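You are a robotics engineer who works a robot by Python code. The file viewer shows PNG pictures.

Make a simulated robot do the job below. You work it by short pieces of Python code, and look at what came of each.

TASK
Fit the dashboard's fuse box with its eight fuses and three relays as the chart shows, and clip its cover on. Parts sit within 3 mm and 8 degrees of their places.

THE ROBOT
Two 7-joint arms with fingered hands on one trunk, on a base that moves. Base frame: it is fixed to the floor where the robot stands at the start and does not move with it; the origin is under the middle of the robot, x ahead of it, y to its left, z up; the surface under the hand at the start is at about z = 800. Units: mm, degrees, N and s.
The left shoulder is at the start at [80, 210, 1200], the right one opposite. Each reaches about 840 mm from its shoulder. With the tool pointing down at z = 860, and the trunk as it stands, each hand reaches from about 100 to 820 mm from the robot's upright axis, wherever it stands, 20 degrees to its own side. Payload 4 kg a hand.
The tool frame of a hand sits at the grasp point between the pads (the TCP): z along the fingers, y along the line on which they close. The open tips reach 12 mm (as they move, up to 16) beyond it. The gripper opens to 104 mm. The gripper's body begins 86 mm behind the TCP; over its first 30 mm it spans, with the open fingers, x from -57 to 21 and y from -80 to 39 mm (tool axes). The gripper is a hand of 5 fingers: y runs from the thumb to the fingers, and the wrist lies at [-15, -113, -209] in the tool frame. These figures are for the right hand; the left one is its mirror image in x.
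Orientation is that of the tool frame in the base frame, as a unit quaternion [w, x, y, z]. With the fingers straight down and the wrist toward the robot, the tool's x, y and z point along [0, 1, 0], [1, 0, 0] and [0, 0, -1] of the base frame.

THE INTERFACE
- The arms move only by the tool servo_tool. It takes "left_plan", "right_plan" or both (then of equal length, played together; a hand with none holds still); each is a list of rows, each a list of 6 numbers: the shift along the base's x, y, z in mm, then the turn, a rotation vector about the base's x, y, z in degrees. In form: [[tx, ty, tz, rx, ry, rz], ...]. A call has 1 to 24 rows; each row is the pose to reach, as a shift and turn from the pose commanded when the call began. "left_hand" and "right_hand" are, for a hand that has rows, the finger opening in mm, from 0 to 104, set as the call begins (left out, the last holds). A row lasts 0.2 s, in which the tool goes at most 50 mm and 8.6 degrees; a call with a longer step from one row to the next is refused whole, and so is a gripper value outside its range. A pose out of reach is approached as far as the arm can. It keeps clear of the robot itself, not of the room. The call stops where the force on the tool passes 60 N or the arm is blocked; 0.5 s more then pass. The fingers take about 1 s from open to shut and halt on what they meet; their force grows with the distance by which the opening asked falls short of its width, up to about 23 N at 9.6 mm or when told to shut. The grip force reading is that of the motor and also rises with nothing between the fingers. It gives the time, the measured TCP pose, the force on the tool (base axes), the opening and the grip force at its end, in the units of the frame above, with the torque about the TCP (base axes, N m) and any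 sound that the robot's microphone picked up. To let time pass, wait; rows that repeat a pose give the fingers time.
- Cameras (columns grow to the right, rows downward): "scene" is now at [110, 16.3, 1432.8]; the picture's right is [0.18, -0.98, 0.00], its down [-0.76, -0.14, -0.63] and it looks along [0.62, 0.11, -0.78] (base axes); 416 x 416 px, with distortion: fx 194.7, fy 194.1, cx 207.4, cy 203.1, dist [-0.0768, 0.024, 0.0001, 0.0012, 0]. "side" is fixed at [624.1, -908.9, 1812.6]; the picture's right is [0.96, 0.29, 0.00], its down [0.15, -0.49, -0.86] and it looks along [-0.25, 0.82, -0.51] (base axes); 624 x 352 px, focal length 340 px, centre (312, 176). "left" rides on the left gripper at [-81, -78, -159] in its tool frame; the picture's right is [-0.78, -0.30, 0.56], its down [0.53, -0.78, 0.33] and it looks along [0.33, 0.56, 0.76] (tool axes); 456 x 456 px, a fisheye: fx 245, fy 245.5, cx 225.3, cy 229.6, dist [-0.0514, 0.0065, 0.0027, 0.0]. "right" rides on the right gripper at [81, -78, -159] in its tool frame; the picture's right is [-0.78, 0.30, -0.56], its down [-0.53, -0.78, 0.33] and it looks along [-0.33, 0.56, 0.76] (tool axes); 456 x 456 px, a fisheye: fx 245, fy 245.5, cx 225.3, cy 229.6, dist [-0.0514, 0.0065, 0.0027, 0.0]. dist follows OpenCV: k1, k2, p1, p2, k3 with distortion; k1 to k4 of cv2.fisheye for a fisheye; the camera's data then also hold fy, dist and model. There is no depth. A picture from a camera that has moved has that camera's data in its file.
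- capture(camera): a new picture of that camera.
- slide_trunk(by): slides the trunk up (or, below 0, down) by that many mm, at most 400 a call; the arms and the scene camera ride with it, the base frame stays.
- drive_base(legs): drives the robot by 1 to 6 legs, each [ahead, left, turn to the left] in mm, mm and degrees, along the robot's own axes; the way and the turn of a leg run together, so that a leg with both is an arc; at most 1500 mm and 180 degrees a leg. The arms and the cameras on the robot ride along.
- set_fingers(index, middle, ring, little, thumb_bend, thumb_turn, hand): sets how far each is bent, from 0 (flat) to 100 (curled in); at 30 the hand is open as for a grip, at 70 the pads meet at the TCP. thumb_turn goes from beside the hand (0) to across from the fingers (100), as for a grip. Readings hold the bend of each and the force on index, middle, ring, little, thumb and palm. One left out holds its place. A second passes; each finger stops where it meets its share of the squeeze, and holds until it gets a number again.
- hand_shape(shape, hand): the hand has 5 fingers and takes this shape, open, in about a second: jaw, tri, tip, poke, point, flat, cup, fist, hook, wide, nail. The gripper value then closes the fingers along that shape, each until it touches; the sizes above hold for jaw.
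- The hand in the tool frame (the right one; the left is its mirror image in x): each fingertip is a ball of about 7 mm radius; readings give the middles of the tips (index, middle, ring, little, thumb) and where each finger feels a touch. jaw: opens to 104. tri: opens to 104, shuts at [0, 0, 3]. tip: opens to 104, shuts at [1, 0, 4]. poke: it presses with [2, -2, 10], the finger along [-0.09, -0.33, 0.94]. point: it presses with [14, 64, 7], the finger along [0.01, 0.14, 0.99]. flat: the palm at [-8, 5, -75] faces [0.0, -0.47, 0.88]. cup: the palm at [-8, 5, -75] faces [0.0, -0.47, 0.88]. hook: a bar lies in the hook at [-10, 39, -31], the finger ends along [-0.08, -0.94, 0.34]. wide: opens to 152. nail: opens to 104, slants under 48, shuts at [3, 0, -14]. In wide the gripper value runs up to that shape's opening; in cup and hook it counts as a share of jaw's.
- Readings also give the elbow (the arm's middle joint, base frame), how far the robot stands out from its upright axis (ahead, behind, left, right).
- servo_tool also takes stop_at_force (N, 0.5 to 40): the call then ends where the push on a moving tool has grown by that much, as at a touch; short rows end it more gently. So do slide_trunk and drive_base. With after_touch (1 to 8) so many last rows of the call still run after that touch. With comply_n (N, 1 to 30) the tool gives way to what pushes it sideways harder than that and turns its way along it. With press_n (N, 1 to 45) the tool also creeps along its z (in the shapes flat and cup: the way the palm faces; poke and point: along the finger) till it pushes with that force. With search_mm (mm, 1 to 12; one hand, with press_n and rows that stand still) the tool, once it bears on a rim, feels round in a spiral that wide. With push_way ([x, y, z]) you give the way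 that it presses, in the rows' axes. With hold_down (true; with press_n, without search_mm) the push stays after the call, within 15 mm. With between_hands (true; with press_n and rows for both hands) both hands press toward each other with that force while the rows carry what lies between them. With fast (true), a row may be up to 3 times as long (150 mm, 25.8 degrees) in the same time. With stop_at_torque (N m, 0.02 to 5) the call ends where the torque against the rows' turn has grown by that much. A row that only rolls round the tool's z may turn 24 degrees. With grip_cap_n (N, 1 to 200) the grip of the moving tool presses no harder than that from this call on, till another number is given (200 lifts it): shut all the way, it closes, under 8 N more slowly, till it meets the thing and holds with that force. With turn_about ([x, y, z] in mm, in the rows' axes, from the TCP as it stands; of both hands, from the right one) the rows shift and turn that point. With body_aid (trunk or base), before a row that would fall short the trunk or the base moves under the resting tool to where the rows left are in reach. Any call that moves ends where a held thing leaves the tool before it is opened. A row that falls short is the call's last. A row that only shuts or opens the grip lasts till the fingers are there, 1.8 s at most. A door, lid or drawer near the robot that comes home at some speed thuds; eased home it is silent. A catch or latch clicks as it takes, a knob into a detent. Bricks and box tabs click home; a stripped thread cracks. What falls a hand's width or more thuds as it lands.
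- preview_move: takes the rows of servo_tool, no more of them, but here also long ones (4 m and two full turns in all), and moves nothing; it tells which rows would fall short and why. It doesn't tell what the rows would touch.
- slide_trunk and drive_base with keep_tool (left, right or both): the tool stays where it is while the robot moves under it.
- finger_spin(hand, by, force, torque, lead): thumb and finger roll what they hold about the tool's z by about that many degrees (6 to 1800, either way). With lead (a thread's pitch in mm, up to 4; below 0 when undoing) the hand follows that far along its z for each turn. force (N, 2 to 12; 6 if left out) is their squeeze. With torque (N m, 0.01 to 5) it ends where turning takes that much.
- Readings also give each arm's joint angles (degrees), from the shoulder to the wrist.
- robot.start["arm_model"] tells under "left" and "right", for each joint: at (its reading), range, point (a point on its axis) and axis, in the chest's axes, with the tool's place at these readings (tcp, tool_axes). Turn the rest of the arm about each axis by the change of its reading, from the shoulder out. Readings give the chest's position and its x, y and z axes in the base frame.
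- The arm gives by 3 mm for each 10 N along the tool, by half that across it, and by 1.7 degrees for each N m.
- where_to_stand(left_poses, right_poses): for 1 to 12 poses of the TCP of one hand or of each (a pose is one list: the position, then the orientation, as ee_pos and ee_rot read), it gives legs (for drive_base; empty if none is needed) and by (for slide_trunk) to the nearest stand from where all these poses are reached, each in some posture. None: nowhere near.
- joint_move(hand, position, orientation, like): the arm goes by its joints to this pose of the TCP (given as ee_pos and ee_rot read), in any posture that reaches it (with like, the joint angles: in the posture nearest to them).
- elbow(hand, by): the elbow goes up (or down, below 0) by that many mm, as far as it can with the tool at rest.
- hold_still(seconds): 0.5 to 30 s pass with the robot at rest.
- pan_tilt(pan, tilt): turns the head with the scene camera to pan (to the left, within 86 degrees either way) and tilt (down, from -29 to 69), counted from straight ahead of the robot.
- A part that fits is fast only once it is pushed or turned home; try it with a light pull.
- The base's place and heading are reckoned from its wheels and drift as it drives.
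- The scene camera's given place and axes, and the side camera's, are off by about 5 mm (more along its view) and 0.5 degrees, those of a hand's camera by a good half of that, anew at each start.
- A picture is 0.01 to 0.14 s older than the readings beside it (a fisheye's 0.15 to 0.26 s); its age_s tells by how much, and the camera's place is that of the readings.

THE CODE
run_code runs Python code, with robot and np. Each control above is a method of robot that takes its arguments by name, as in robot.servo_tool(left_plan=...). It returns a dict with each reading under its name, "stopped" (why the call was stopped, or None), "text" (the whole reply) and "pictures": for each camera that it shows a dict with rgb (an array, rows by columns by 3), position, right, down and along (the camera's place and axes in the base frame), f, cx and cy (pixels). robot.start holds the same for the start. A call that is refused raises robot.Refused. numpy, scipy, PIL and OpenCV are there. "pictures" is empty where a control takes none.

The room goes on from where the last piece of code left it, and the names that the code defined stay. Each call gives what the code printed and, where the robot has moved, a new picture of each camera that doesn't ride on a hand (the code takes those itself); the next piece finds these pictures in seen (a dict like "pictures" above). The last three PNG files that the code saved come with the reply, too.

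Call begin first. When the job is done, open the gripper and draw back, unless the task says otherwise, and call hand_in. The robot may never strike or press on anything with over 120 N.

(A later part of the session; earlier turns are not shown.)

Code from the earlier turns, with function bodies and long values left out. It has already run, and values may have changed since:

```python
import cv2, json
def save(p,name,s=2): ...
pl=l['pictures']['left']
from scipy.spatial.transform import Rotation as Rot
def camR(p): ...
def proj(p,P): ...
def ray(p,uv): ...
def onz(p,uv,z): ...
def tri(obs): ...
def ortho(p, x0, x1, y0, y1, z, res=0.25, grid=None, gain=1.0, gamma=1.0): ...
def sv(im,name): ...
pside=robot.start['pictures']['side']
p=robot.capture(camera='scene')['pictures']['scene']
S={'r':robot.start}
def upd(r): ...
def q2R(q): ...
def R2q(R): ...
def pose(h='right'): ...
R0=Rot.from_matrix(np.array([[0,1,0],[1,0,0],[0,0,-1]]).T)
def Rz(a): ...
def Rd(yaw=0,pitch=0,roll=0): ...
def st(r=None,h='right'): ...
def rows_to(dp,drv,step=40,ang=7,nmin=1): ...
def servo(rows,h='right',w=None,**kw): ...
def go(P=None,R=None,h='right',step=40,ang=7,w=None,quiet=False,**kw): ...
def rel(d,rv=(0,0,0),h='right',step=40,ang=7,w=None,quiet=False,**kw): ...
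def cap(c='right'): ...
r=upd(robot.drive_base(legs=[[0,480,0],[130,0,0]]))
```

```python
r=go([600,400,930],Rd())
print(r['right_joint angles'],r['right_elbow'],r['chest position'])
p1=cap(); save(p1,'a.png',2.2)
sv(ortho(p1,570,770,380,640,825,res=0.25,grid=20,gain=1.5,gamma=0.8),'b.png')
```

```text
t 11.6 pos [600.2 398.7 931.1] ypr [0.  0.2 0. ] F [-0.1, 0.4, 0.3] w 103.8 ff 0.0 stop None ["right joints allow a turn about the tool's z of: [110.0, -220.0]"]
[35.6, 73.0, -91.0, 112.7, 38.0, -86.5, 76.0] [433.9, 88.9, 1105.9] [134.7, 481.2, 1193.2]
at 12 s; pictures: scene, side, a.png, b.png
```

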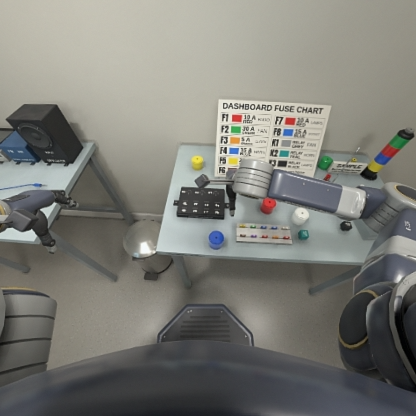

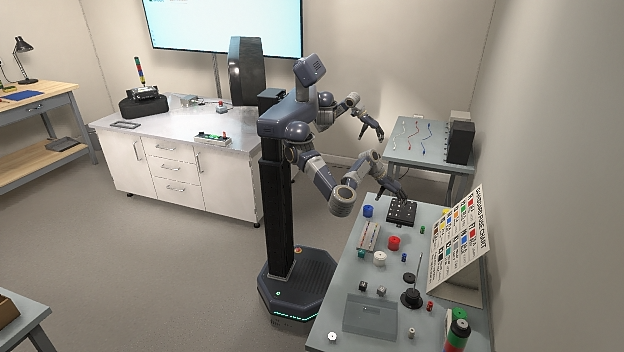

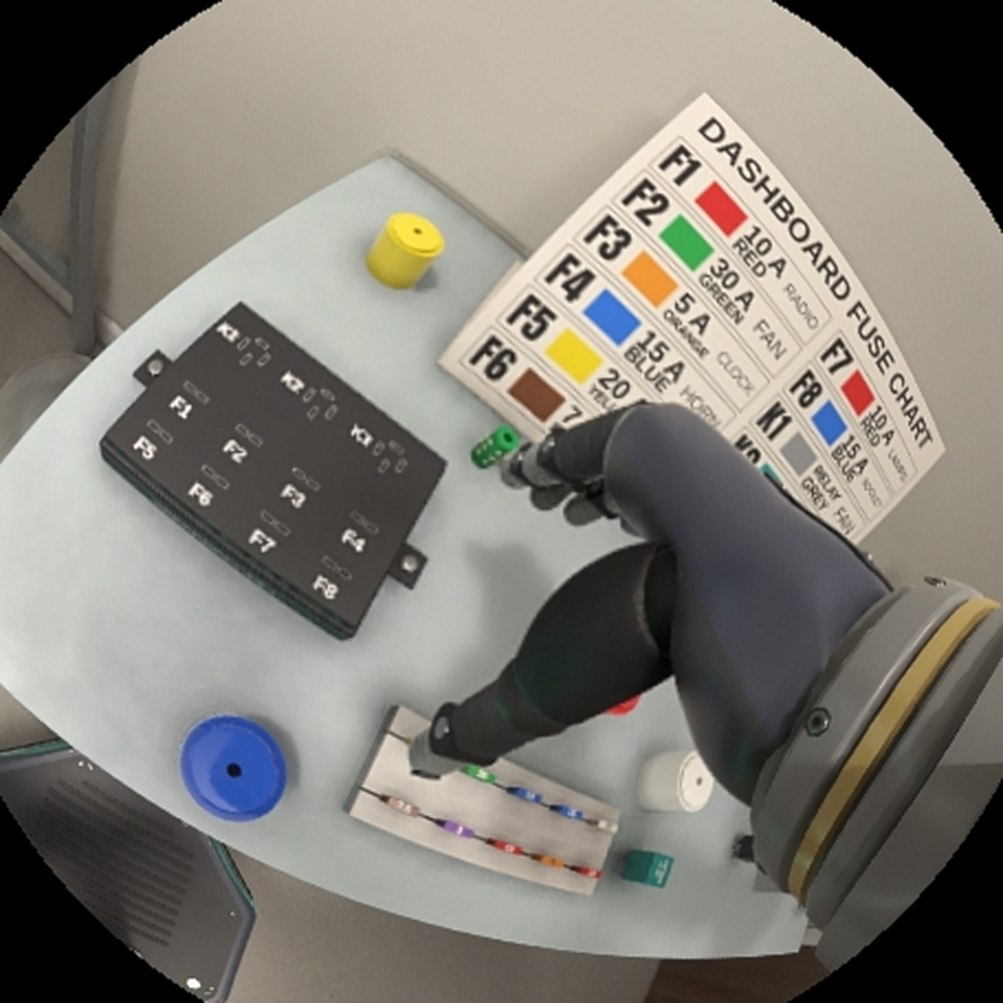

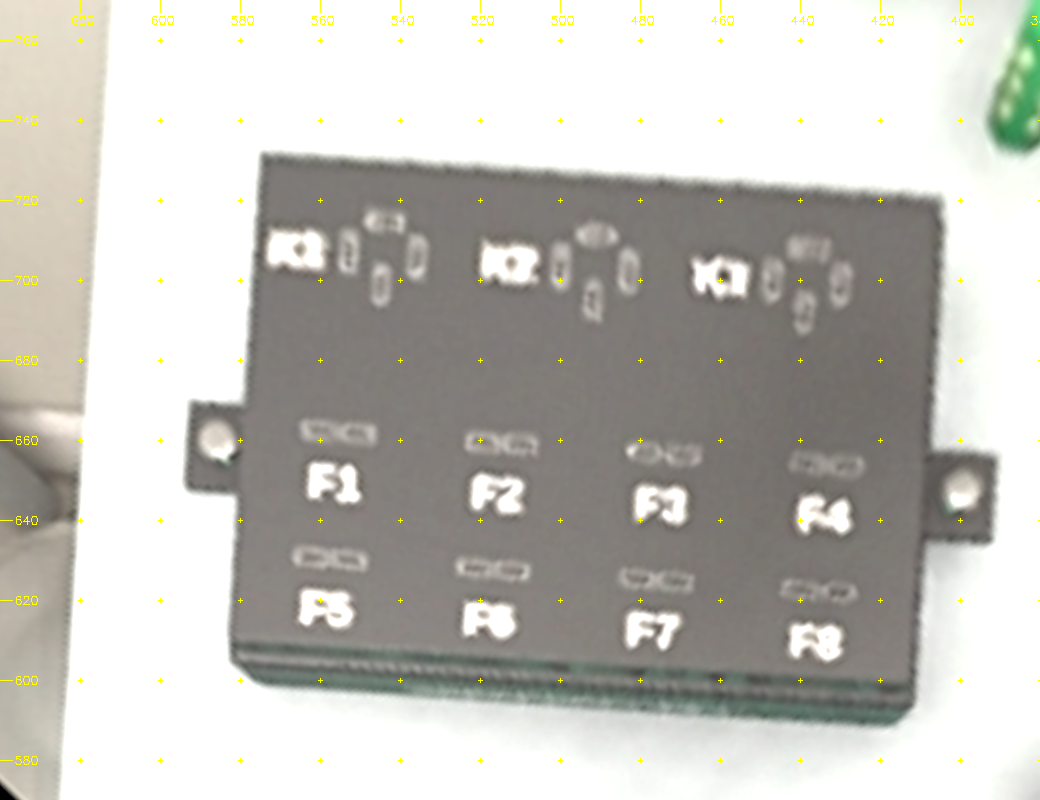

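```python
r=upd(robot.hand_shape(shape='tip',hand='right')); print(r['right_fingertips'],r['right_bend'],r['right_gripper_width'])
ims=[]
for w in [40,20,0]:
    r=servo([[0]*6]*3,w=w); print(w,r['right_fingertips'],r['right_bend'],r['right_gripper_width'],r['right_finger_force'],r['right_finger forces'])
    p=cap(); ims.append(p['rgb'][130:360,130:360])
save(np.hstack(ims),'a.png',2.4)
r=upd(robot.hand_shape(shape='nail',hand='right')); print(r['right_fingertips'],r['right_bend'],r['right_gripper_width'])
ims=[]
for w in [40,20,0]:
    r=servo([[0]*6]*3,w=w); print(w,r['right_fingertips'],r['right_bend'],r['right_gripper_width'],r['right_finger_force'],r['right_finger forces'])
    p=cap(); ims.append(p['rgb'][130:360,130:360])
save(np.hstack(ims),'b.png',2.4)
pl=cap('left'); save(pl,'c.png',2)
print(r['text'])
```

```text
[[1.0, 58.6, 3.7], [-9.0, -3.7, -44.9], [-24.4, -6.8, -52.2], [-37.4, -8.6, -56.0], [-0.3, -59.2, 2.4]] [31.0, 92.0, 93.0, 93.0, 30.0, 97.0] 103.5
40 [[0.3, 27.2, 3.6], [-8.8, -4.1, -46.8], [-25.1, -7.2, -54.7], [-36.7, -8.5, -62.3], [-0.5, -28.1, 3.1]] [54.0, 93.0, 95.0, 96.0, 55.0, 100.0] 38.6 0.1 [0.0, 0.0, 0.0, 0.0, 0.0, 0.1]
20 [[0.1, 17.4, 4.1], [-8.8, -4.1, -46.8], [-25.1, -7.2, -54.7], [-35.2, -8.4, -61.9], [-0.2, -17.5, 2.7]] [62.0, 93.0, 95.0, 96.0, 63.0, 100.0] 18.5 0.2 [0.0, 0.0, 0.0, 0.0, 0.0, 0.1]
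0 [[1.9, 3.1, 4.1], [-8.3, -4.6, -52.1], [-25.0, -7.1, -59.2], [-35.5, -6.7, -66.4], [-2.7, -4.8, 1.4]] [70.0, 96.0, 98.0, 99.0, 70.0, 100.0] 0.0 23.3 [0.0, 0.1, 0.0, 0.0, 0.0, 0.0]
[[-0.2, 56.2, 3.5], [-8.9, -4.3, -47.6], [-25.6, -6.8, -57.5], [-36.1, -8.6, -63.9], [-0.5, -55.0, 2.6]] [33.0, 93.0, 97.0, 98.0, 36.0, 98.0] 91.1
40 [[1.9, 26.8, -12.8], [-9.3, -4.4, -45.8], [-24.5, -6.7, -56.0], [-35.8, -8.9, -61.8], [2.3, -28.4, -14.5]] [64.0, 93.0, 95.0, 96.0, 43.0, 100.0] 39.9 0.1 [0.1, 0.0, 0.1, 0.1, 0.1, 0.0]
20 [[3.4, 17.5, -14.2], [-9.3, -4.4, -45.8], [-24.4, -6.9, -55.1], [-35.8, -8.9, -61.8], [3.1, -17.9, -15.0]] [72.0, 93.0, 95.0, 96.0, 50.0, 100.0] 20.2 0.1 [0.0, 0.0, 0.0, 0.1, 0.0, 0.0]
0 [[4.4, 2.7, -13.9], [-8.8, -4.3, -50.0], [-25.4, -6.7, -58.2], [-36.5, -7.5, -64.9], [1.9, -6.4, -14.8]] [77.0, 95.0, 97.0, 98.0, 51.0, 100.0] 0.0 23.1 [0.1, 0.1, 0.0, 0.0, 0.1, 0.0]
t: 25.3
left_ee_pos: [442.3, 811.8, 1032.2]
left_ee_rot: [0.0, 0.705, 0.709, -0.001]
left_force: [-0.1, -0.5, -0.6]
left_mean force: [-0.02, 0.18, 0.28]
left_moment: [0.02, -0.02, 0.01]
left_gripper_width: 103.6
left_finger_force: 0.1
left_shape: jaw
left_bend: [30.0, 30.0, 30.0, 30.0, 30.0, 97.0]
left_finger forces: [0.0, 0.1, 0.0, 0.1, 0.0, 0.0]
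left_fingertips: [[-6.0, 58.3, 2.7], [11.0, 58.7, 4.3], [27.9, 59.6, -0.2], [43.2, 57.0, -18.9], [0.8, -58.9, 1.8]]
left_joint angles: [-76.1, -62.2, 121.8, 136.8, 76.5, -96.8, 19.0]
left_elbow: [131.9, 936.9, 1044.6]
right_ee_pos: [600.1, 398.9, 931.6]
right_ee_rot: [-0.001, 0.707, 0.707, -0.001]
right_force: [-0.5, 0.1, 0.1]
right_mean force: [0.23, 0.27, 0.12]
right_moment: [0.02, 0.02, 0.0]
right_gripper_width: 0.0
right_finger_force: 23.1
right_shape: nail
right_bend: [77.0, 95.0, 97.0, 98.0, 51.0, 100.0]
right_finger forces: [0.1, 0.1, 0.0, 0.0, 0.1, 0.0]
right_fingertips: [[4.4, 2.7, -13.9], [-8.8, -4.3, -50.0], [-25.4, -6.7, -58.2], [-36.5, -7.5, -64.9], [1.9, -6.4, -14.8]]
right_joint angles: [35.6, 73.0, -91.0, 112.7, 38.0, -86.6, 76.1]
right_elbow: [433.9, 88.9, 1105.9]
right joints allow a turn about the tool's z of: [110.0, -220.0]
trunk travel left (down, up): [-571.0, 269.0]
robot x, y, heading: [130.2, 482.4, 0.5]
stands out: [517.0, 270.0, 527.0, 459.0]
chest position: [134.7, 481.3, 1193.2]
chest axes: [[1.0, 0.005, -0.0018], [-0.005, 1.0, -0.0006], [0.0018, 0.0006, 1.0]]
head pan, tilt: [-0.1, 55.0]
at 25 s; pictures: scene, side, a.png, b.png, c.png
```

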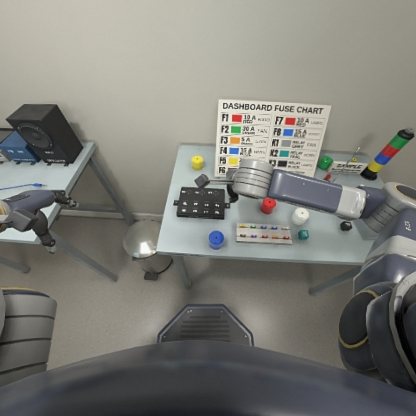

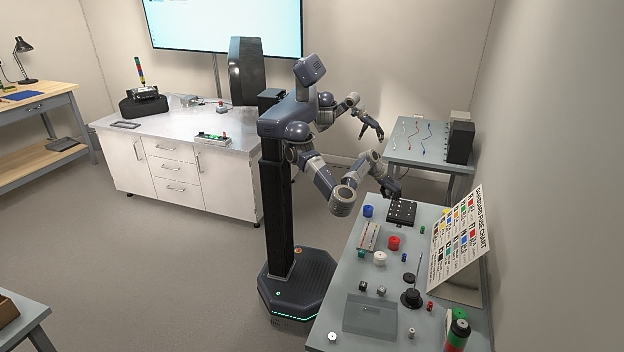

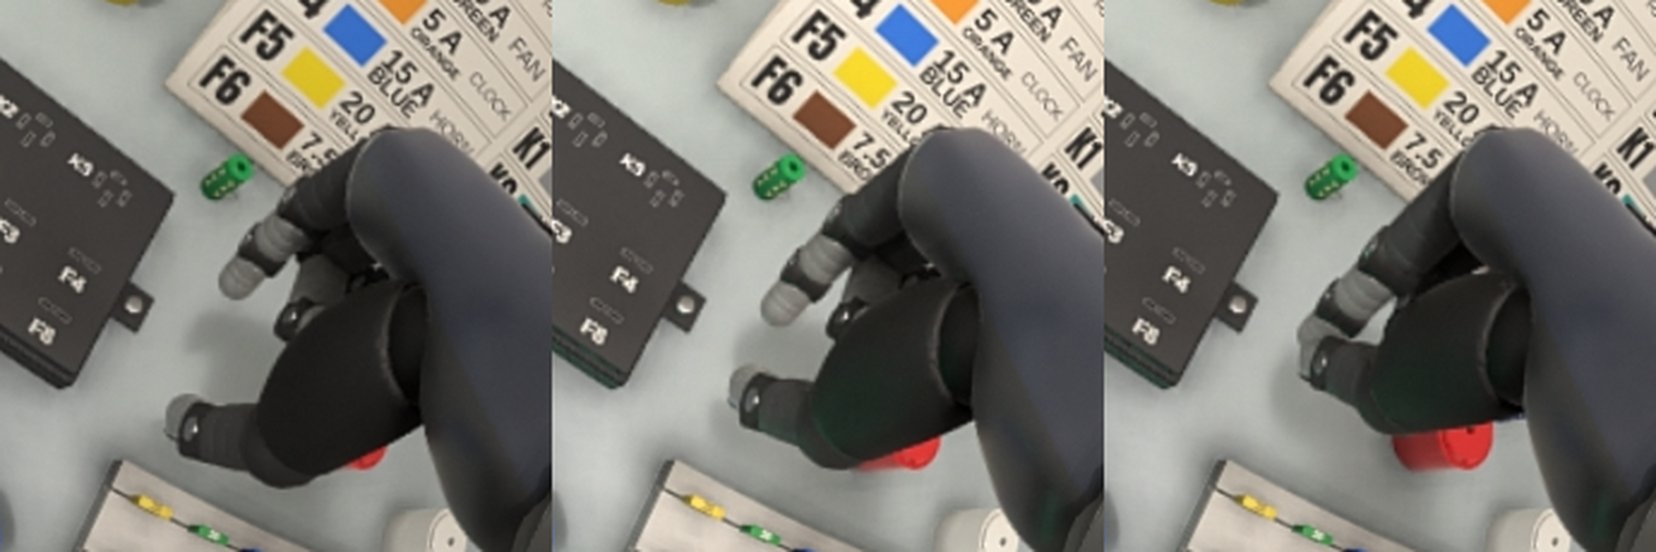

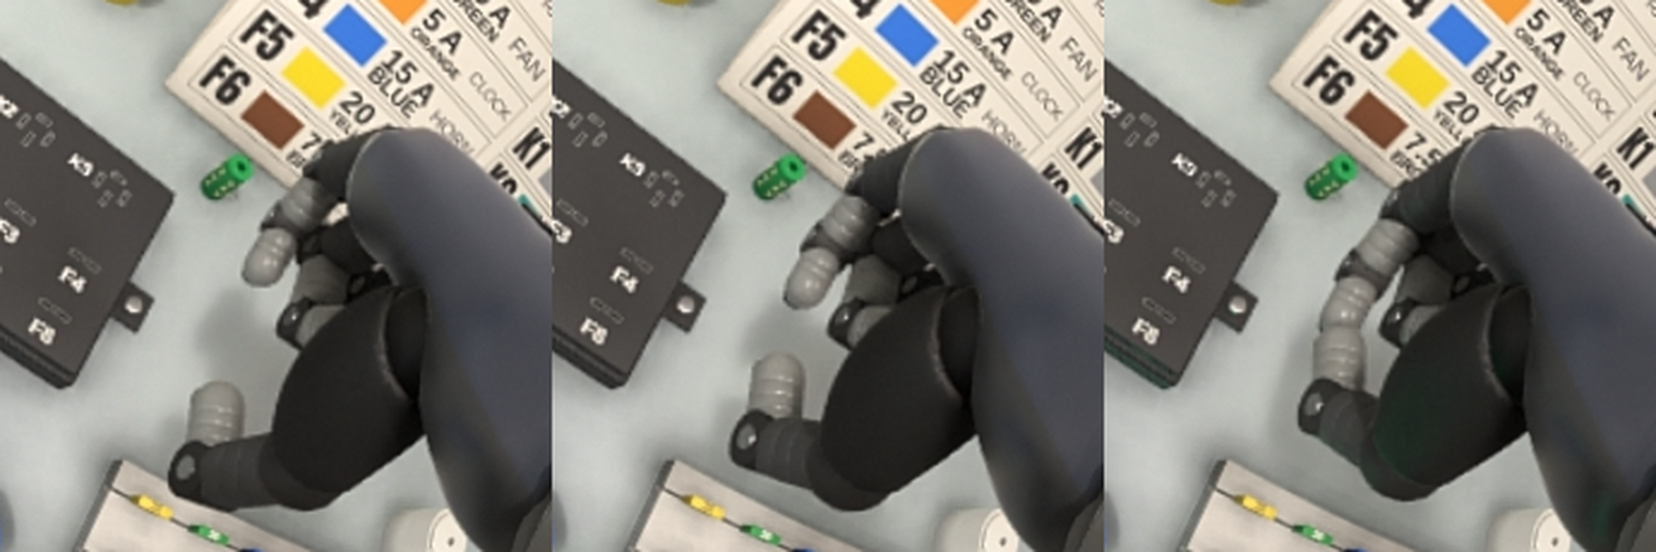

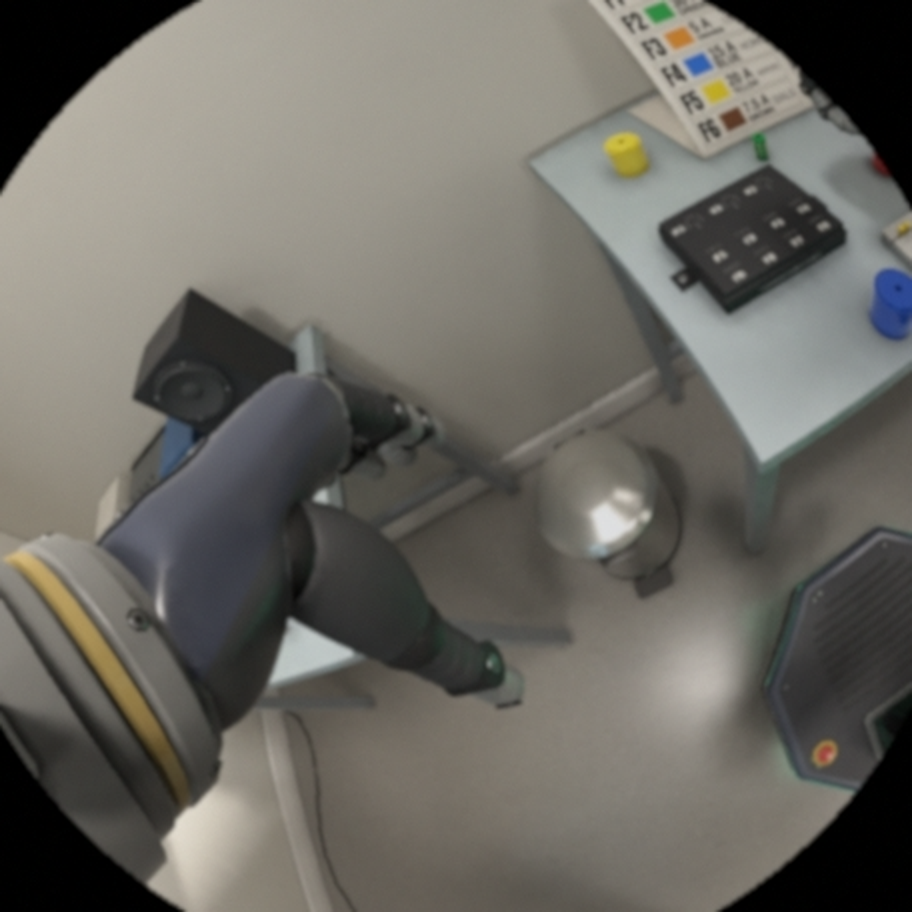

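```python
upd(robot.hand_shape(shape='tip',hand='right')); servo([[0]*6]*3,w=22)
V=[]
def view(P,R,wait=0.5):
    r=go(P,R,quiet=True)
    upd(robot.hold_still(seconds=wait))
    p=cap(); p['ja']=S['r']['right_joint angles']; V.append(p); st(); return p
plan=[([600,400,930],Rd()),([660,440,885],Rd(-4)),([680,500,885],Rd(-4)),([720,470,900],Rd(-4)),([620,480,885],Rd(-4)),
      ([640,450,900],Rd(30)),([600,470,900],Rd(55)),([690,440,900],Rd(-35)),([660,430,900],Rd(0,15,0)),([660,430,900],Rd(0,-15,0)),([660,430,900],Rd(0,0,15)),([660,430,900],Rd(0,0,-15))]
for P,R in plan:
    p0,Rc=pose(); 
    pv=robot.preview_move(right_plan=[list(map(float,np.r_[np.array(P)-p0,(R*Rc.inv()).as_rotvec(degrees=True)]))])
    print(P,pv['text'][:200])
```

```text
[600, 400, 930] every row is in reach
right fingertips at the last pose, as now bent (base frame): [[618.0, 401.0, 925.0], [596.0, 393.0, 977.0], [593.0, 376.0, 984.0], [592.0, 365.0, 991.0], [581.0, 402.0, 926.0]]
[660, 440, 885] every row is in reach
right fingertips at the last pose, as now bent (base frame): [[678.0, 440.0, 880.0], [655.0, 434.0, 932.0], [651.0, 417.0, 939.0], [649.0, 406.0, 946.0], [641.0, 443.0, 881.0]]
[680, 500, 885] every row is in reach
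right fingertips at the last pose, as now bent (base frame): [[698.0, 500.0, 880.0], [675.0, 494.0, 932.0], [671.0, 477.0, 939.0], [669.0, 466.0, 946.0], [661.0, 503.0, 881.0]]
[720, 470, 900] every row is in reach
right fingertips at the last pose, as now bent (base frame): [[738.0, 470.0, 895.0], [715.0, 464.0, 947.0], [711.0, 447.0, 954.0], [709.0, 436.0, 961.0], [701.0, 473.0, 896.0]]
[620, 480, 885] every row is in reach
right fingertips at the last pose, as now bent (base frame): [[638.0, 480.0, 880.0], [615.0, 474.0, 932.0], [611.0, 457.0, 939.0], [609.0, 446.0, 946.0], [601.0, 483.0, 881.0]]
[640, 450, 900] every row is in reach
right fingertips at the last pose, as now bent (base frame): [[656.0, 460.0, 895.0], [640.0, 442.0, 947.0], [646.0, 426.0, 954.0], [651.0, 416.0, 961.0], [623.0, 442.0, 896.0]]
[600, 470, 900] every row is in reach
right fingertips at the last pose, as now bent (base frame): [[610.0, 486.0, 895.0], [604.0, 463.0, 947.0], [616.0, 451.0, 954.0], [625.0, 444.0, 961.0], [589.0, 456.0, 896.0]]
[690, 440, 900] every row is in reach
right fingertips at the last pose, as now bent (base frame): [[705.0, 431.0, 895.0], [682.0, 437.0, 947.0], [670.0, 425.0, 954.0], [662.0, 417.0, 961.0], [674.0, 452.0, 896.0]]
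[660, 430, 900] every row is in reach
right fingertips at the last pose, as now bent (base frame): [[676.0, 431.0, 890.0], [668.0, 423.0, 946.0], [667.0, 406.0, 954.0], [668.0, 395.0, 961.0], [641.0, 432.0, 901.0]]
[660, 430, 900] every row is in reach
right fingertips at the last pose, as now bent (base frame): [[678.0, 431.0, 900.0], [644.0, 423.0, 944.0], [639.0, 406.0, 950.0], [636.0, 395.0, 956.0], [642.0, 432.0, 891.0]]
[660, 430, 900] every row is in reach
right fingertips at the last pose, as now bent (base frame): [[678.0, 432.0, 895.0], [656.0, 411.0, 943.0], [653.0, 393.0, 945.0], [652.0, 381.0, 949.0], [641.0, 432.0, 896.0]]
[660, 430, 900] every row is in reach
right fingertips at the last pose, as now bent (base frame): [[678.0, 430.0, 895.0], [656.0, 436.0, 947.0], [653.0, 421.0, 958.0], [652.0, 413.0, 968.0], [641.0, 431.0, 896.0]]
at 29 s; pictures: scene, side
```

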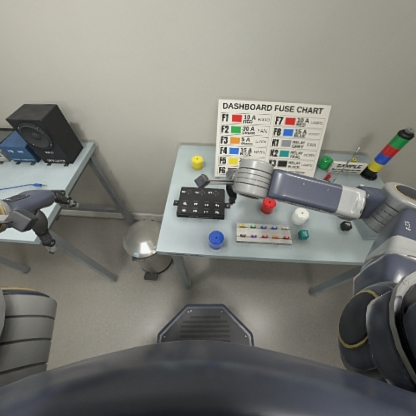

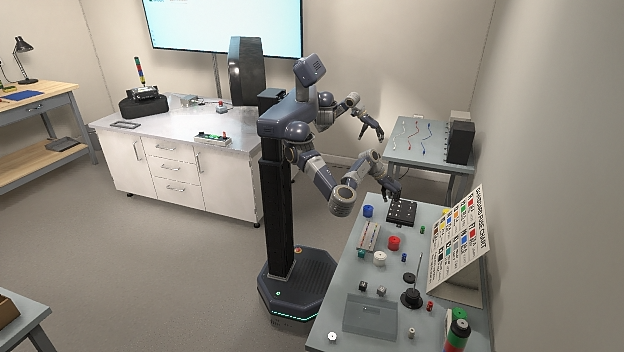

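```python
for P,R in plan: view(P,R)
def sheet(ims,n):
    ims=list(ims)
    while len(ims)%n: ims.append(np.zeros_like(ims[0]))
    return np.vstack([np.hstack(ims[i:i+n]) for i in range(0,len(ims),n)])
sv(sheet([p['rgb'] for p in V],4),'a.png')
sv(sheet([ortho(p,580,750,380,610,825,res=0.5,gain=1.3) for p in V],4),'b.png')
print([p['ja'] for p in V])
```

```text
t 29.8 pos [599.5 401.3 930.2] ypr [0.  0.2 0. ] F [-0.3, 0.5, 0.4] w 22.1 ff 0.0 stop None 
t 31.5 pos [659.8 439.5 884.9] ypr [-4.  -0.4  0.4] F [0.9, 0.1, 0.2] w 22.1 ff 0.0 stop None 
t 33.0 pos [680.3 498.2 885.6] ypr [-4.   0.2 -0.2] F [-0.2, -0.5, 0.2] w 22.1 ff 0.1 stop None 
t 34.4 pos [722.1 470.5 900.7] ypr [-4.1  0.1 -0.1] F [0.2, 0.5, 0.1] w 22.1 ff 0.0 stop None 
t 36.1 pos [619.4 482.6 882.7] ypr [-3.9  0.1 -0.2] F [-0.1, -0.1, 0.3] w 22.1 ff 0.0 stop None 
t 38.1 pos [640.1 447.5 900.1] ypr [29.9 -0.3  0.2] F [-0.1, 0.4, 0.1] w 22.1 ff 0.1 stop None 
t 39.9 pos [596.8 471.3 901.4] ypr [54.7  0.1 -0.1] F [0.2, 1.0, 0.2] w 22.1 ff 0.1 stop None 
t 43.4 pos [691.6 441.4 898.5] ypr [-34.7  -0.1   0.2] F [0.4, 0.7, 0.2] w 22.1 ff 0.0 stop None 
t 45.6 pos [661.2 428.8 900.5] ypr [ 0.  15.1  0. ] F [-0.4, -0.2, 0.3] w 22.1 ff 0.2 stop None 
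t 47.5 pos [661.  430.  899.7] ypr [  0.2 -14.9  -0.1] F [-0.3, -0.3, -0.5] w 22.1 ff 0.1 stop None 
t 49.3 pos [658.2 430.2 898.6] ypr [-0.2 -0.1 15.2] F [-0.1, 0.1, -0.1] w 22.1 ff 0.2 stop None 
t 52.1 pos [660.2 429.7 900.5] ypr [ -0.2   0.1 -15.2] F [-0.4, -0.2, -0.2] w 22.1 ff 0.0 stop None 
[[35.3, 72.8, -91.2, 112.5, 37.7, -86.6, 76.3], [24.0, 68.9, -92.1, 94.1, 32.3, -80.1, 78.5], [10.5, 70.2, -88.3, 81.7, 34.0, -80.5, 78.9], [13.4, 72.1, -85.5, 76.9, 36.8, -76.7, 71.1], [16.3, 66.8, -91.7, 96.6, 29.8, -87.7, 85.0], [33.9, 73.3, -94.4, 98.9, 48.1, -59.1, 43.6], [35.2, 76.5, -97.3, 100.2, 65.8, -49.4, 15.8], [9.2, 71.0, -84.5, 77.5, 33.6, -97.8, 99.5], [22.2, 71.8, -82.7, 83.5, 52.1, -83.7, 59.8], [29.9, 65.7, -98.6, 103.8, 12.8, -78.2, 83.0], [37.9, 65.3, -90.7, 99.9, 37.1, -65.1, 72.5], [15.7, 75.7, -94.0, 89.8, 36.2, -89.9, 72.0]]
at 52 s; pictures: scene, side, a.png, b.png
```

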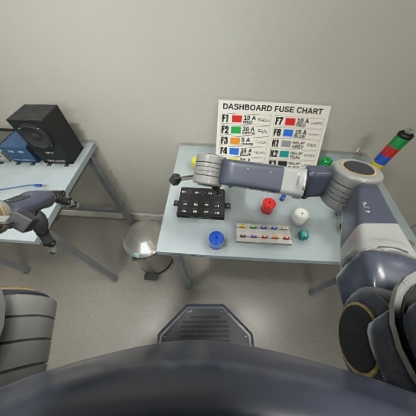

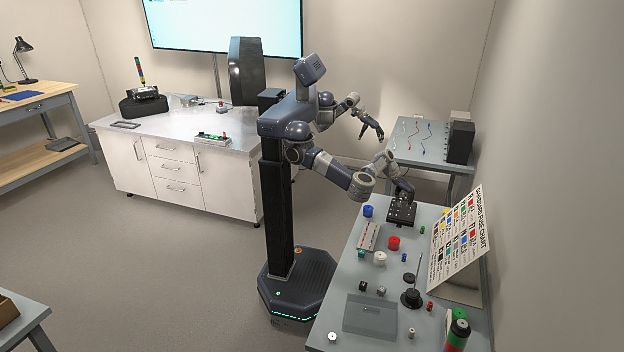

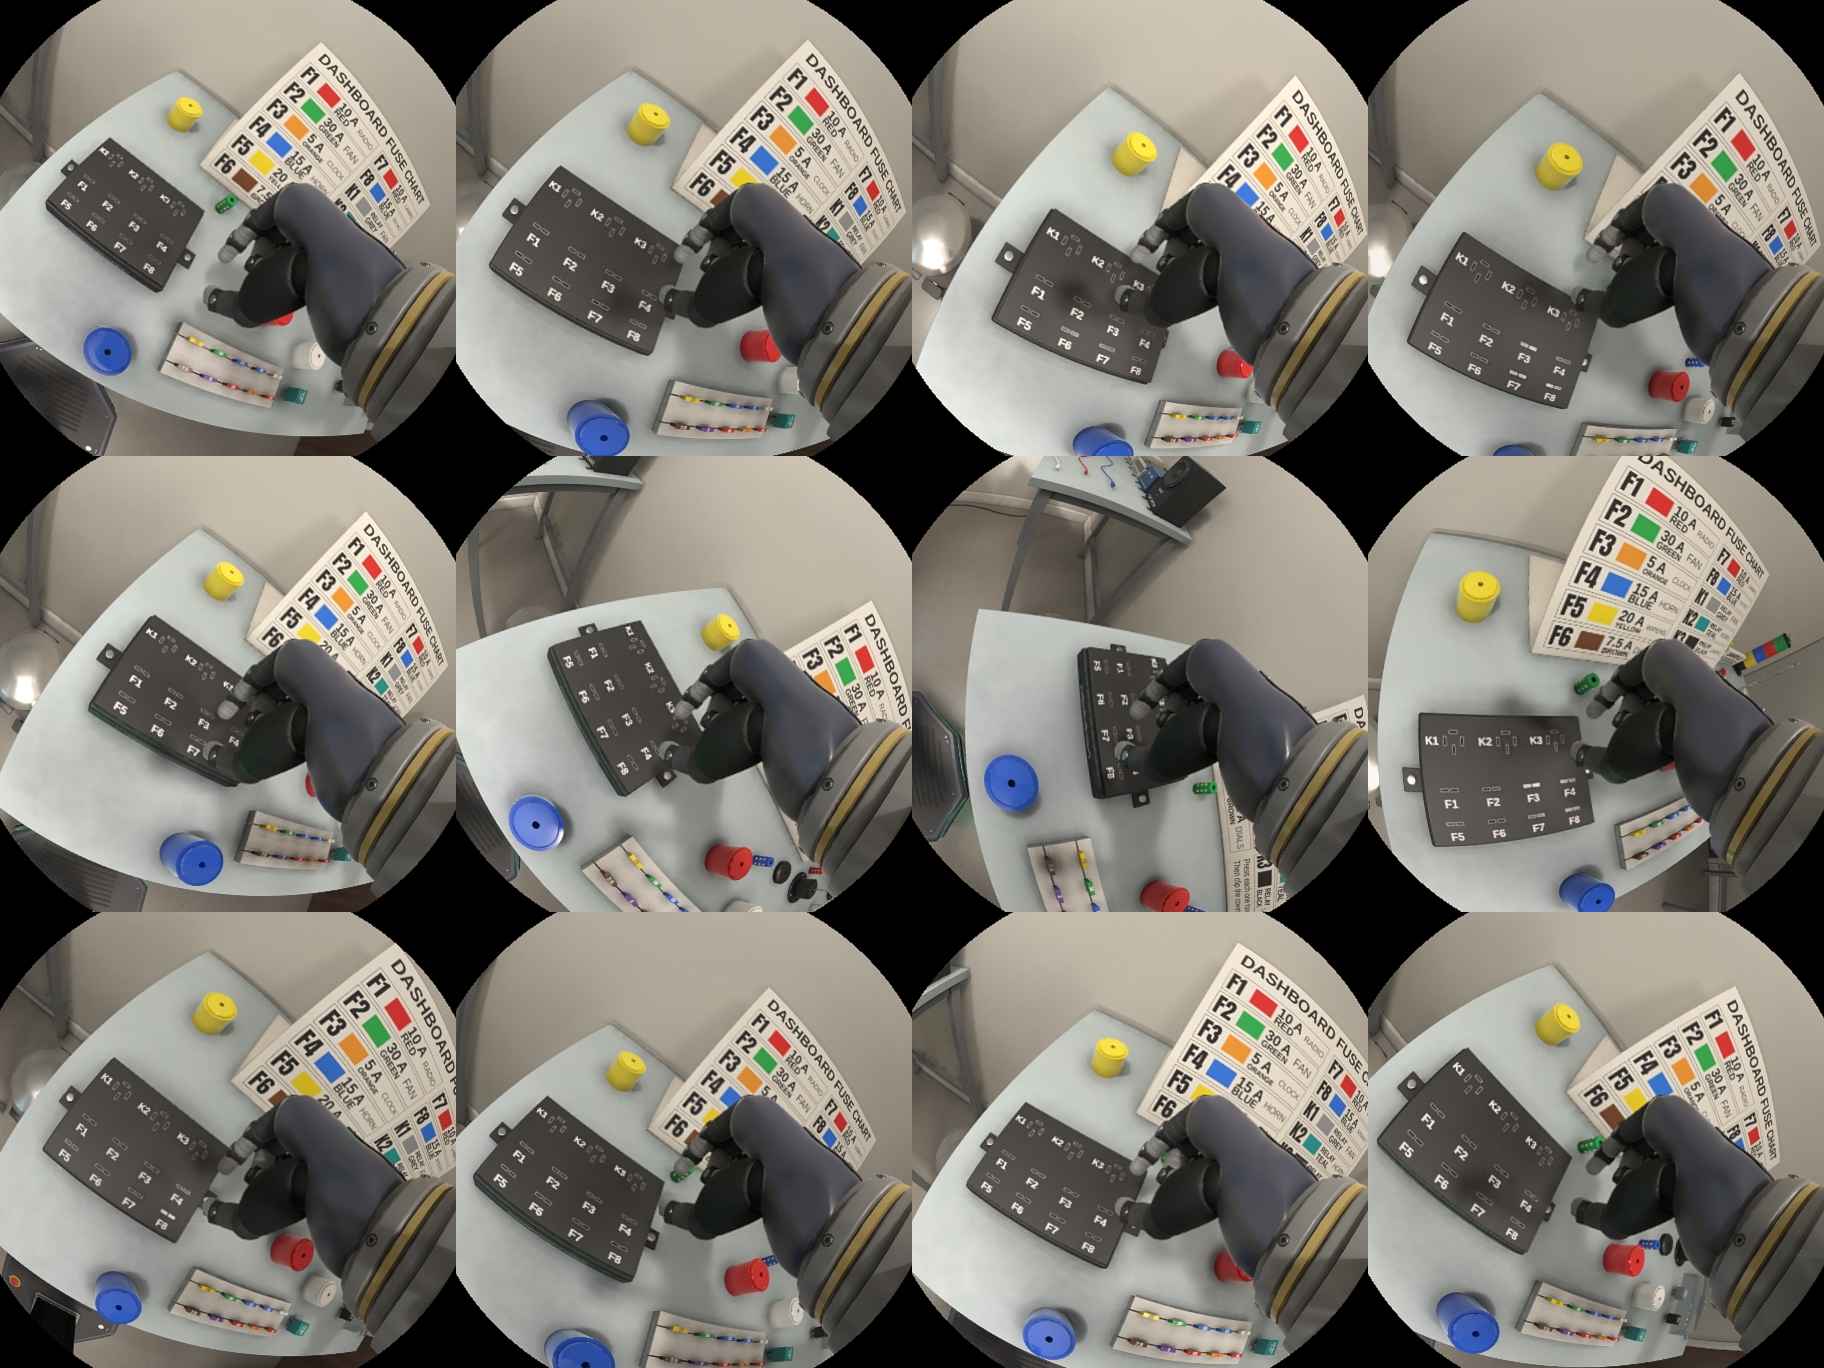

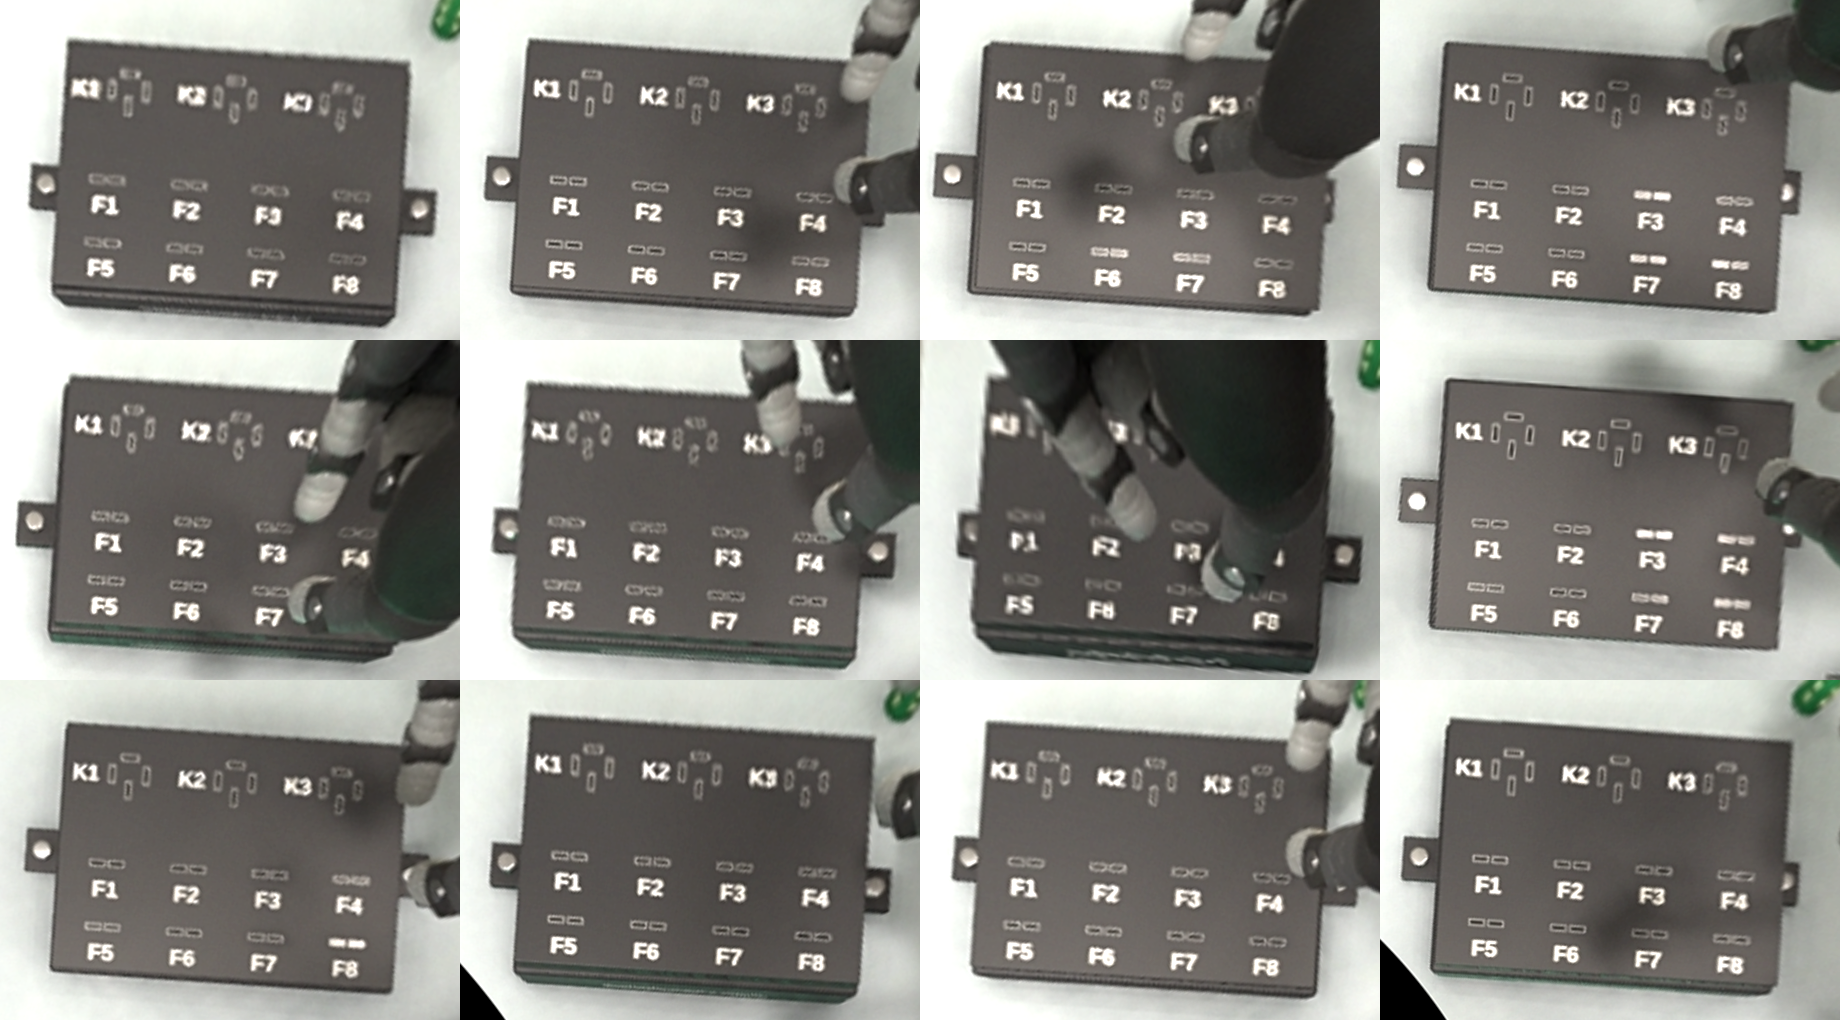

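```python
for p in V[:5]:
    Rm=p['R'].as_matrix(); print((Rm.T@(p['position']-p['tcp'])).round(2),(camR(p)@Rm).round(4).ravel())
def patch(p,c,hx,hy,res=0.25,gray=True):
    im=ortho(p,c[0]-hx,c[0]+hx,c[1]-hy,c[1]+hy,c[2],res=res)
    return cv2.cvtColor(im,cv2.COLOR_RGB2GRAY).astype(np.float32) if gray else im
def match(p,T,c,hx,hy,s=6,res=0.25,gray=True):
    I=patch(p,c,hx+s,hy+s,res,gray); m=cv2.matchTemplate(I,T,cv2.TM_CCOEFF_NORMED)
    _,mx,_,(u,v)=cv2.minMaxLoc(m); du=dv=0
    if 0<u<m.shape[1]-1: du=0.5*(m[v,u-1]-m[v,u+1])/(m[v,u-1]-2*m[v,u]+m[v,u+1])
    if 0<v<m.shape[0]-1: dv=0.5*(m[v-1,u]-m[v+1,u])/(m[v-1,u]-2*m[v,u]+m[v+1,u])
    return np.array([c[0]+s-(v+dv)*res,c[1]+s-(u+du)*res,c[2]]),mx
# labels in view 11 (pixel in the sheet tile, res .5)
lab={'K1':(89,88),'K2':(195,94),'K3':(301,101),'F1':(108,205),'F2':(190,211),'F3':(272,216),'F4':(354,222),'F5':(104,268),'F6':(185,274),'F7':(267,279),'F8':(349,285)}
L0={k:np.array([750-v*0.5,610-u*0.5,825]) for k,(u,v) in lab.items()}
TT={k:patch(V[11],c,6,9) for k,c in L0.items()}
obs=[]
for i,p in enumerate(V):
    o=[]
    for k,c in L0.items():
        X,mx=match(p,TT[k],c,6,9)
        if mx>0.8: obs.append((i,k,proj(p,X)[0])); o.append(k+':%.2f'%mx)
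    print(i,o)
# extra points: colour swatches of the chart, holes of the cylinders
def blob(p,uv,rad,fn):
    im=p['rgb'].astype(float); m=fn(im).astype(np.uint8)
    n,lb,stt,cen=cv2.connectedComponentsWithStats(m)
    d=np.linalg.norm(cen[1:]-uv,axis=1); d[stt[1:,4]<15]=1e9; j=d.argmin()
    return cen[j+1],stt[j+1,4],d[j]
ext={}
for k,(uv0,uv1) in {'red':((329,95),(817-456,101)),'green':((313,112),(800-456,119))}.items():
    ext[k]=tri([(V[0],uv0),(V[1],uv1)]); print(k,ext[k])
```

```text
[  79.8   -78.65 -158.78] [-0.7769  0.2959 -0.5558 -0.534  -0.7772  0.3327 -0.3335  0.5554  0.7618]
[  80.5   -79.11 -158.66] [-0.7765  0.296  -0.5563 -0.5339 -0.7776  0.3316 -0.3345  0.5545  0.762 ]
[  82.89  -79.09 -157.93] [-0.775   0.296  -0.5583 -0.5355 -0.7768  0.3314 -0.3357  0.5558  0.7606]
[  81.25  -79.87 -157.71] [-0.7747  0.2963 -0.5587 -0.5357 -0.7769  0.3306 -0.3362  0.5554  0.7606]
[  80.88  -78.62 -160.35] [-0.7767  0.2937 -0.5571 -0.5333 -0.7772  0.334  -0.3349  0.5566  0.7603]
0 ['K1:0.91', 'K2:0.92', 'K3:0.88', 'F1:0.96', 'F2:0.95', 'F3:0.94', 'F4:0.97', 'F5:0.95', 'F6:0.95', 'F7:0.96', 'F8:0.97']
1 ['K1:0.98', 'K2:0.97', 'K3:0.96', 'F1:0.99', 'F2:0.98', 'F3:0.96', 'F4:0.97', 'F5:0.98', 'F6:0.99', 'F7:0.98', 'F8:0.98']
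2 ['K1:0.98', 'K2:0.97', 'K3:0.93', 'F1:0.99', 'F2:0.98', 'F3:0.97', 'F4:0.97', 'F5:0.99', 'F6:0.99', 'F7:0.98', 'F8:0.97']
3 ['K1:0.98', 'K2:0.97', 'K3:0.93', 'F1:0.99', 'F2:0.99', 'F3:0.98', 'F4:0.98', 'F5:0.99', 'F6:0.99', 'F7:0.98', 'F8:0.98']
4 ['K1:0.96', 'K2:0.94', 'K3:0.87', 'F1:0.97', 'F2:0.97', 'F3:0.95', 'F4:0.96', 'F5:0.97', 'F6:0.97', 'F7:0.97']
5 ['K1:0.93', 'K2:0.95', 'K3:0.88', 'F1:0.95', 'F2:0.95', 'F3:0.96', 'F4:0.98', 'F5:0.95', 'F6:0.97', 'F7:0.97', 'F8:0.98']
6 ['K1:0.85', 'F1:0.86', 'F2:0.90', 'F3:0.86', 'F5:0.89', 'F6:0.93', 'F7:0.94', 'F8:0.93']
7 ['K1:0.98', 'K2:0.97', 'K3:0.95', 'F1:0.99', 'F2:0.98', 'F3:0.97', 'F4:0.96', 'F5:0.98', 'F6:0.98', 'F7:0.97', 'F8:0.97']
8 ['K1:0.98', 'K2:0.97', 'K3:0.95', 'F1:0.99', 'F2:0.98', 'F3:0.97', 'F4:0.97', 'F5:0.98', 'F6:0.98', 'F7:0.97', 'F8:0.98']
9 ['K1:0.97', 'K2:0.97', 'K3:0.94', 'F1:0.98', 'F2:0.98', 'F3:0.98', 'F4:0.98', 'F5:0.98', 'F6:0.99', 'F7:0.98', 'F8:0.98']
10 ['K1:0.96', 'K2:0.96', 'K3:0.94', 'F1:0.97', 'F2:0.97', 'F3:0.97', 'F4:0.98', 'F5:0.97', 'F6:0.97', 'F7:0.98', 'F8:0.98']
11 ['K1:1.00', 'K2:1.00', 'K3:1.00', 'F1:1.00', 'F2:1.00', 'F3:1.00', 'F4:1.00', 'F5:1.00', 'F6:1.00', 'F7:1.00', 'F8:1.00']
red (array([ 921.17985905,  359.24169968, 1009.74468699]), [array([ 0.09, -0.25]), array([-0.09,  0.32])])
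green (array([908.16879381, 356.88019943, 970.03724991]), [array([ 0.34, -0.84]), array([-0.36,  1.  ])])
at 52 s; pictures: none, as the robot has not moved
```

```python
from scipy.optimize import least_squares
def camwith(p,pos,Rm):
    q=dict(p); q['position']=pos; q['right'],q['down'],q['along']=Rm; return q
def corr(p,m,e=None):
    Rm=camR(p); U,_,Vt=np.linalg.svd(Rm); Rm=U@Vt
    pos=np.array(p['position'])+m[:3]@Rm
    Rm=Rot.from_rotvec(m[3:6],degrees=True).as_matrix()@Rm
    if e is not None:
        pos=pos+e[:3]; Rm=Rm@Rot.from_rotvec(e[3:6],degrees=True).as_matrix().T
    return camwith(p,pos,Rm)
CT=np.array([[-0.776,0.296,-0.557],[-0.535,-0.777,0.332],[-0.335,0.555,0.761]]); U,_,Vt=np.linalg.svd(CT); CT=U@Vt
def fromtcp(p):
    Rm=p['R'].as_matrix(); return camwith(p,p['tcp']+Rm@np.array([81,-78,-159.]),CT@Rm.T)
# chart swatches
def redm(im): return (im[...,0]>140)&(im[...,1]<90)&(im[...,2]<90)
def grnm(im): return (im[...,1]>120)&(im[...,0]<100)&(im[...,2]<120)
def orgm(im): return (im[...,0]>170)&(im[...,1]>100)&(im[...,1]<170)&(im[...,2]<90)
obs2=[]
X0=dict(L0); X0['red']=ext['red'][0]; X0['green']=ext['green'][0]; X0['org']=2*ext['green'][0]-ext['red'][0]
for i,p in enumerate(V):
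    if i==6: continue
    for k,fn in (('red',redm),('green',grnm),('org',orgm)):
        c,a,d=blob(p,proj(p,X0[k])[0],10,fn)
        if d<7: obs2.append((i,k,c))
print(len(obs2))
def BA(views,obs,X0,sp=0.5,sa=0.15,free=True):
    keys=list(X0); n=len(views)
    by={i:[(keys.index(k),uv) for j,k,uv in obs if j==i] for i in range(n)}
    def res(x):
        m=x[:6]; X=x[6:6+3*len(keys)].reshape(-1,3); E=x[6+3*len(keys):].reshape(-1,6); out=[]
        for i,p in enumerate(views):
            q=corr(p,m,E[i] if free else None)
            out.append(((proj(q,X[[a for a,_ in by[i]]])-np.array([b for _,b in by[i]]))/0.2).ravel())
        out.append(m/np.array([3,3,3,.4,.4,.4]))
        if free: out.append((E/np.array([sp]*3+[sa]*3)).ravel())
        return np.concatenate(out)
    x0=np.r_[np.zeros(6),np.array([X0[k] for k in keys]).ravel(),np.zeros(6*n if free else 0)]
    s=least_squares(res,x0,loss='soft_l1')
    x=s.x; r=res(x)[:2*len(obs)]*0.2
    return x[:6],dict(zip(keys,x[6:6+3*len(keys)].reshape(-1,3))),x[6+3*len(keys):].reshape(-1,6),np.sqrt((r**2).mean())
for nm,vs in (('cam',V),('tcp',[fromtcp(p) for p in V])):
    m,X,E,rms=BA(vs,obs+obs2,X0,free=False); print(nm,'rigid',m.round(2),rms)
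    m,X,E,rms=BA(vs,obs+obs2,X0); print(nm,m.round(2),rms); print(E.round(2)); print({k:v.round(1) for k,v in X.items()})
```

```text
33
cam rigid [ 0.29  2.92 -0.03 -0.41 -0.14  0.16] 0.5762101718499327
cam [ 0.63  2.13 -0.97 -0.39 -0.12  0.1 ] 0.13589329141150472
[[ 0.23 -0.06 -0.04 -0.03 -0.03  0.01]
 [ 0.2   0.05 -0.15 -0.04 -0.04  0.07]
 [ 0.43 -0.06  0.07  0.01 -0.03  0.01]
 [ 0.07 -0.22  0.32 -0.04 -0.    0.07]
 [-0.16 -0.3  -0.63 -0.01  0.11 -0.05]
 [ 0.83 -0.11  0.01  0.07 -0.01 -0.09]
 [-0.49  0.04 -0.15  0.03  0.16  0.02]
 [-0.11 -0.01 -0.32 -0.    0.07  0.03]
 [-0.11 -0.2   0.78 -0.13 -0.02  0.07]
 [-0.36  1.17 -0.33  0.08  0.   -0.01]
 [ 0.06  0.2   0.13  0.03 -0.09  0.01]
 [-0.33  0.15  0.51 -0.    0.01 -0.08]]
{'K1': array([701.4, 564.5, 831.8]), 'K2': array([698.7, 512.8, 831.8]), 'K3': array([695.6, 460.9, 831.7]), 'F1': array([644.3, 555. , 831.8]), 'F2': array([641.6, 515. , 831.7]), 'F3': array([639.3, 475. , 831.7]), 'F4': array([636.6, 434.9, 831.6]), 'F5': array([613.6, 556.8, 831.8]), 'F6': array([610.9, 517.3, 831.7]), 'F7': array([608.7, 477.3, 831.6]), 'F8': array([605.9, 437.2, 831.4]), 'red': array([ 919.8,  360. , 1011.7]), 'green': array([899. , 361.5, 975.6]), 'org': array([877.7, 363.2, 939.8])}
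tcp rigid [-1.65  1.8  -0.79 -0.38 -0.56 -0.01] 0.5860049157925737
tcp [ 0.13  0.77 -0.96 -0.2  -0.13 -0.01] 0.1355053699014385
[[ 0.42 -0.46 -0.08 -0.05  0.02 -0.01]
 [-0.09 -0.12 -0.5  -0.04  0.05  0.05]
 [ 0.28  1.41 -0.48  0.1  -0.04  0.1 ]
 [-0.57 -0.24 -0.63 -0.06  0.09  0.12]
 [-0.09 -0.11  0.34 -0.01 -0.06 -0.1 ]
 [-0.42  0.17  0.37  0.05  0.01 -0.  ]
 [ 0.87  0.14 -0.16  0.   -0.09 -0.02]
 [ 0.45 -0.   -0.28  0.11 -0.1  -0.09]
 [-0.4   0.22  0.34  0.02  0.02  0.1 ]
 [-0.7   0.18  0.1  -0.01 -0.02 -0.06]
 [-0.01 -0.25  1.29 -0.06 -0.02 -0.03]
 [ 0.3  -0.14  0.14  0.04  0.02 -0.03]]
{'K1': array([703.1, 565.3, 831.2]), 'K2': array([700.2, 513.5, 831.2]), 'K3': array([696.9, 461.6, 831.2]), 'F1': array([645.8, 555.9, 831.4]), 'F2': array([642.9, 515.9, 831.4]), 'F3': array([640.5, 475.9, 831.4]), 'F4': array([637.7, 435.7, 831.4]), 'F5': array([615. , 557.9, 831.5]), 'F6': array([612.2, 518.3, 831.4]), 'F7': array([609.8, 478.2, 831.4]), 'F8': array([606.9, 438.1, 831.3]), 'red': array([ 921. ,  360.2, 1011.2]), 'green': array([900.2, 361.7, 975.1]), 'org': array([878.9, 363.3, 939.3])}
at 52 s; pictures: none, as the robot has not moved
```

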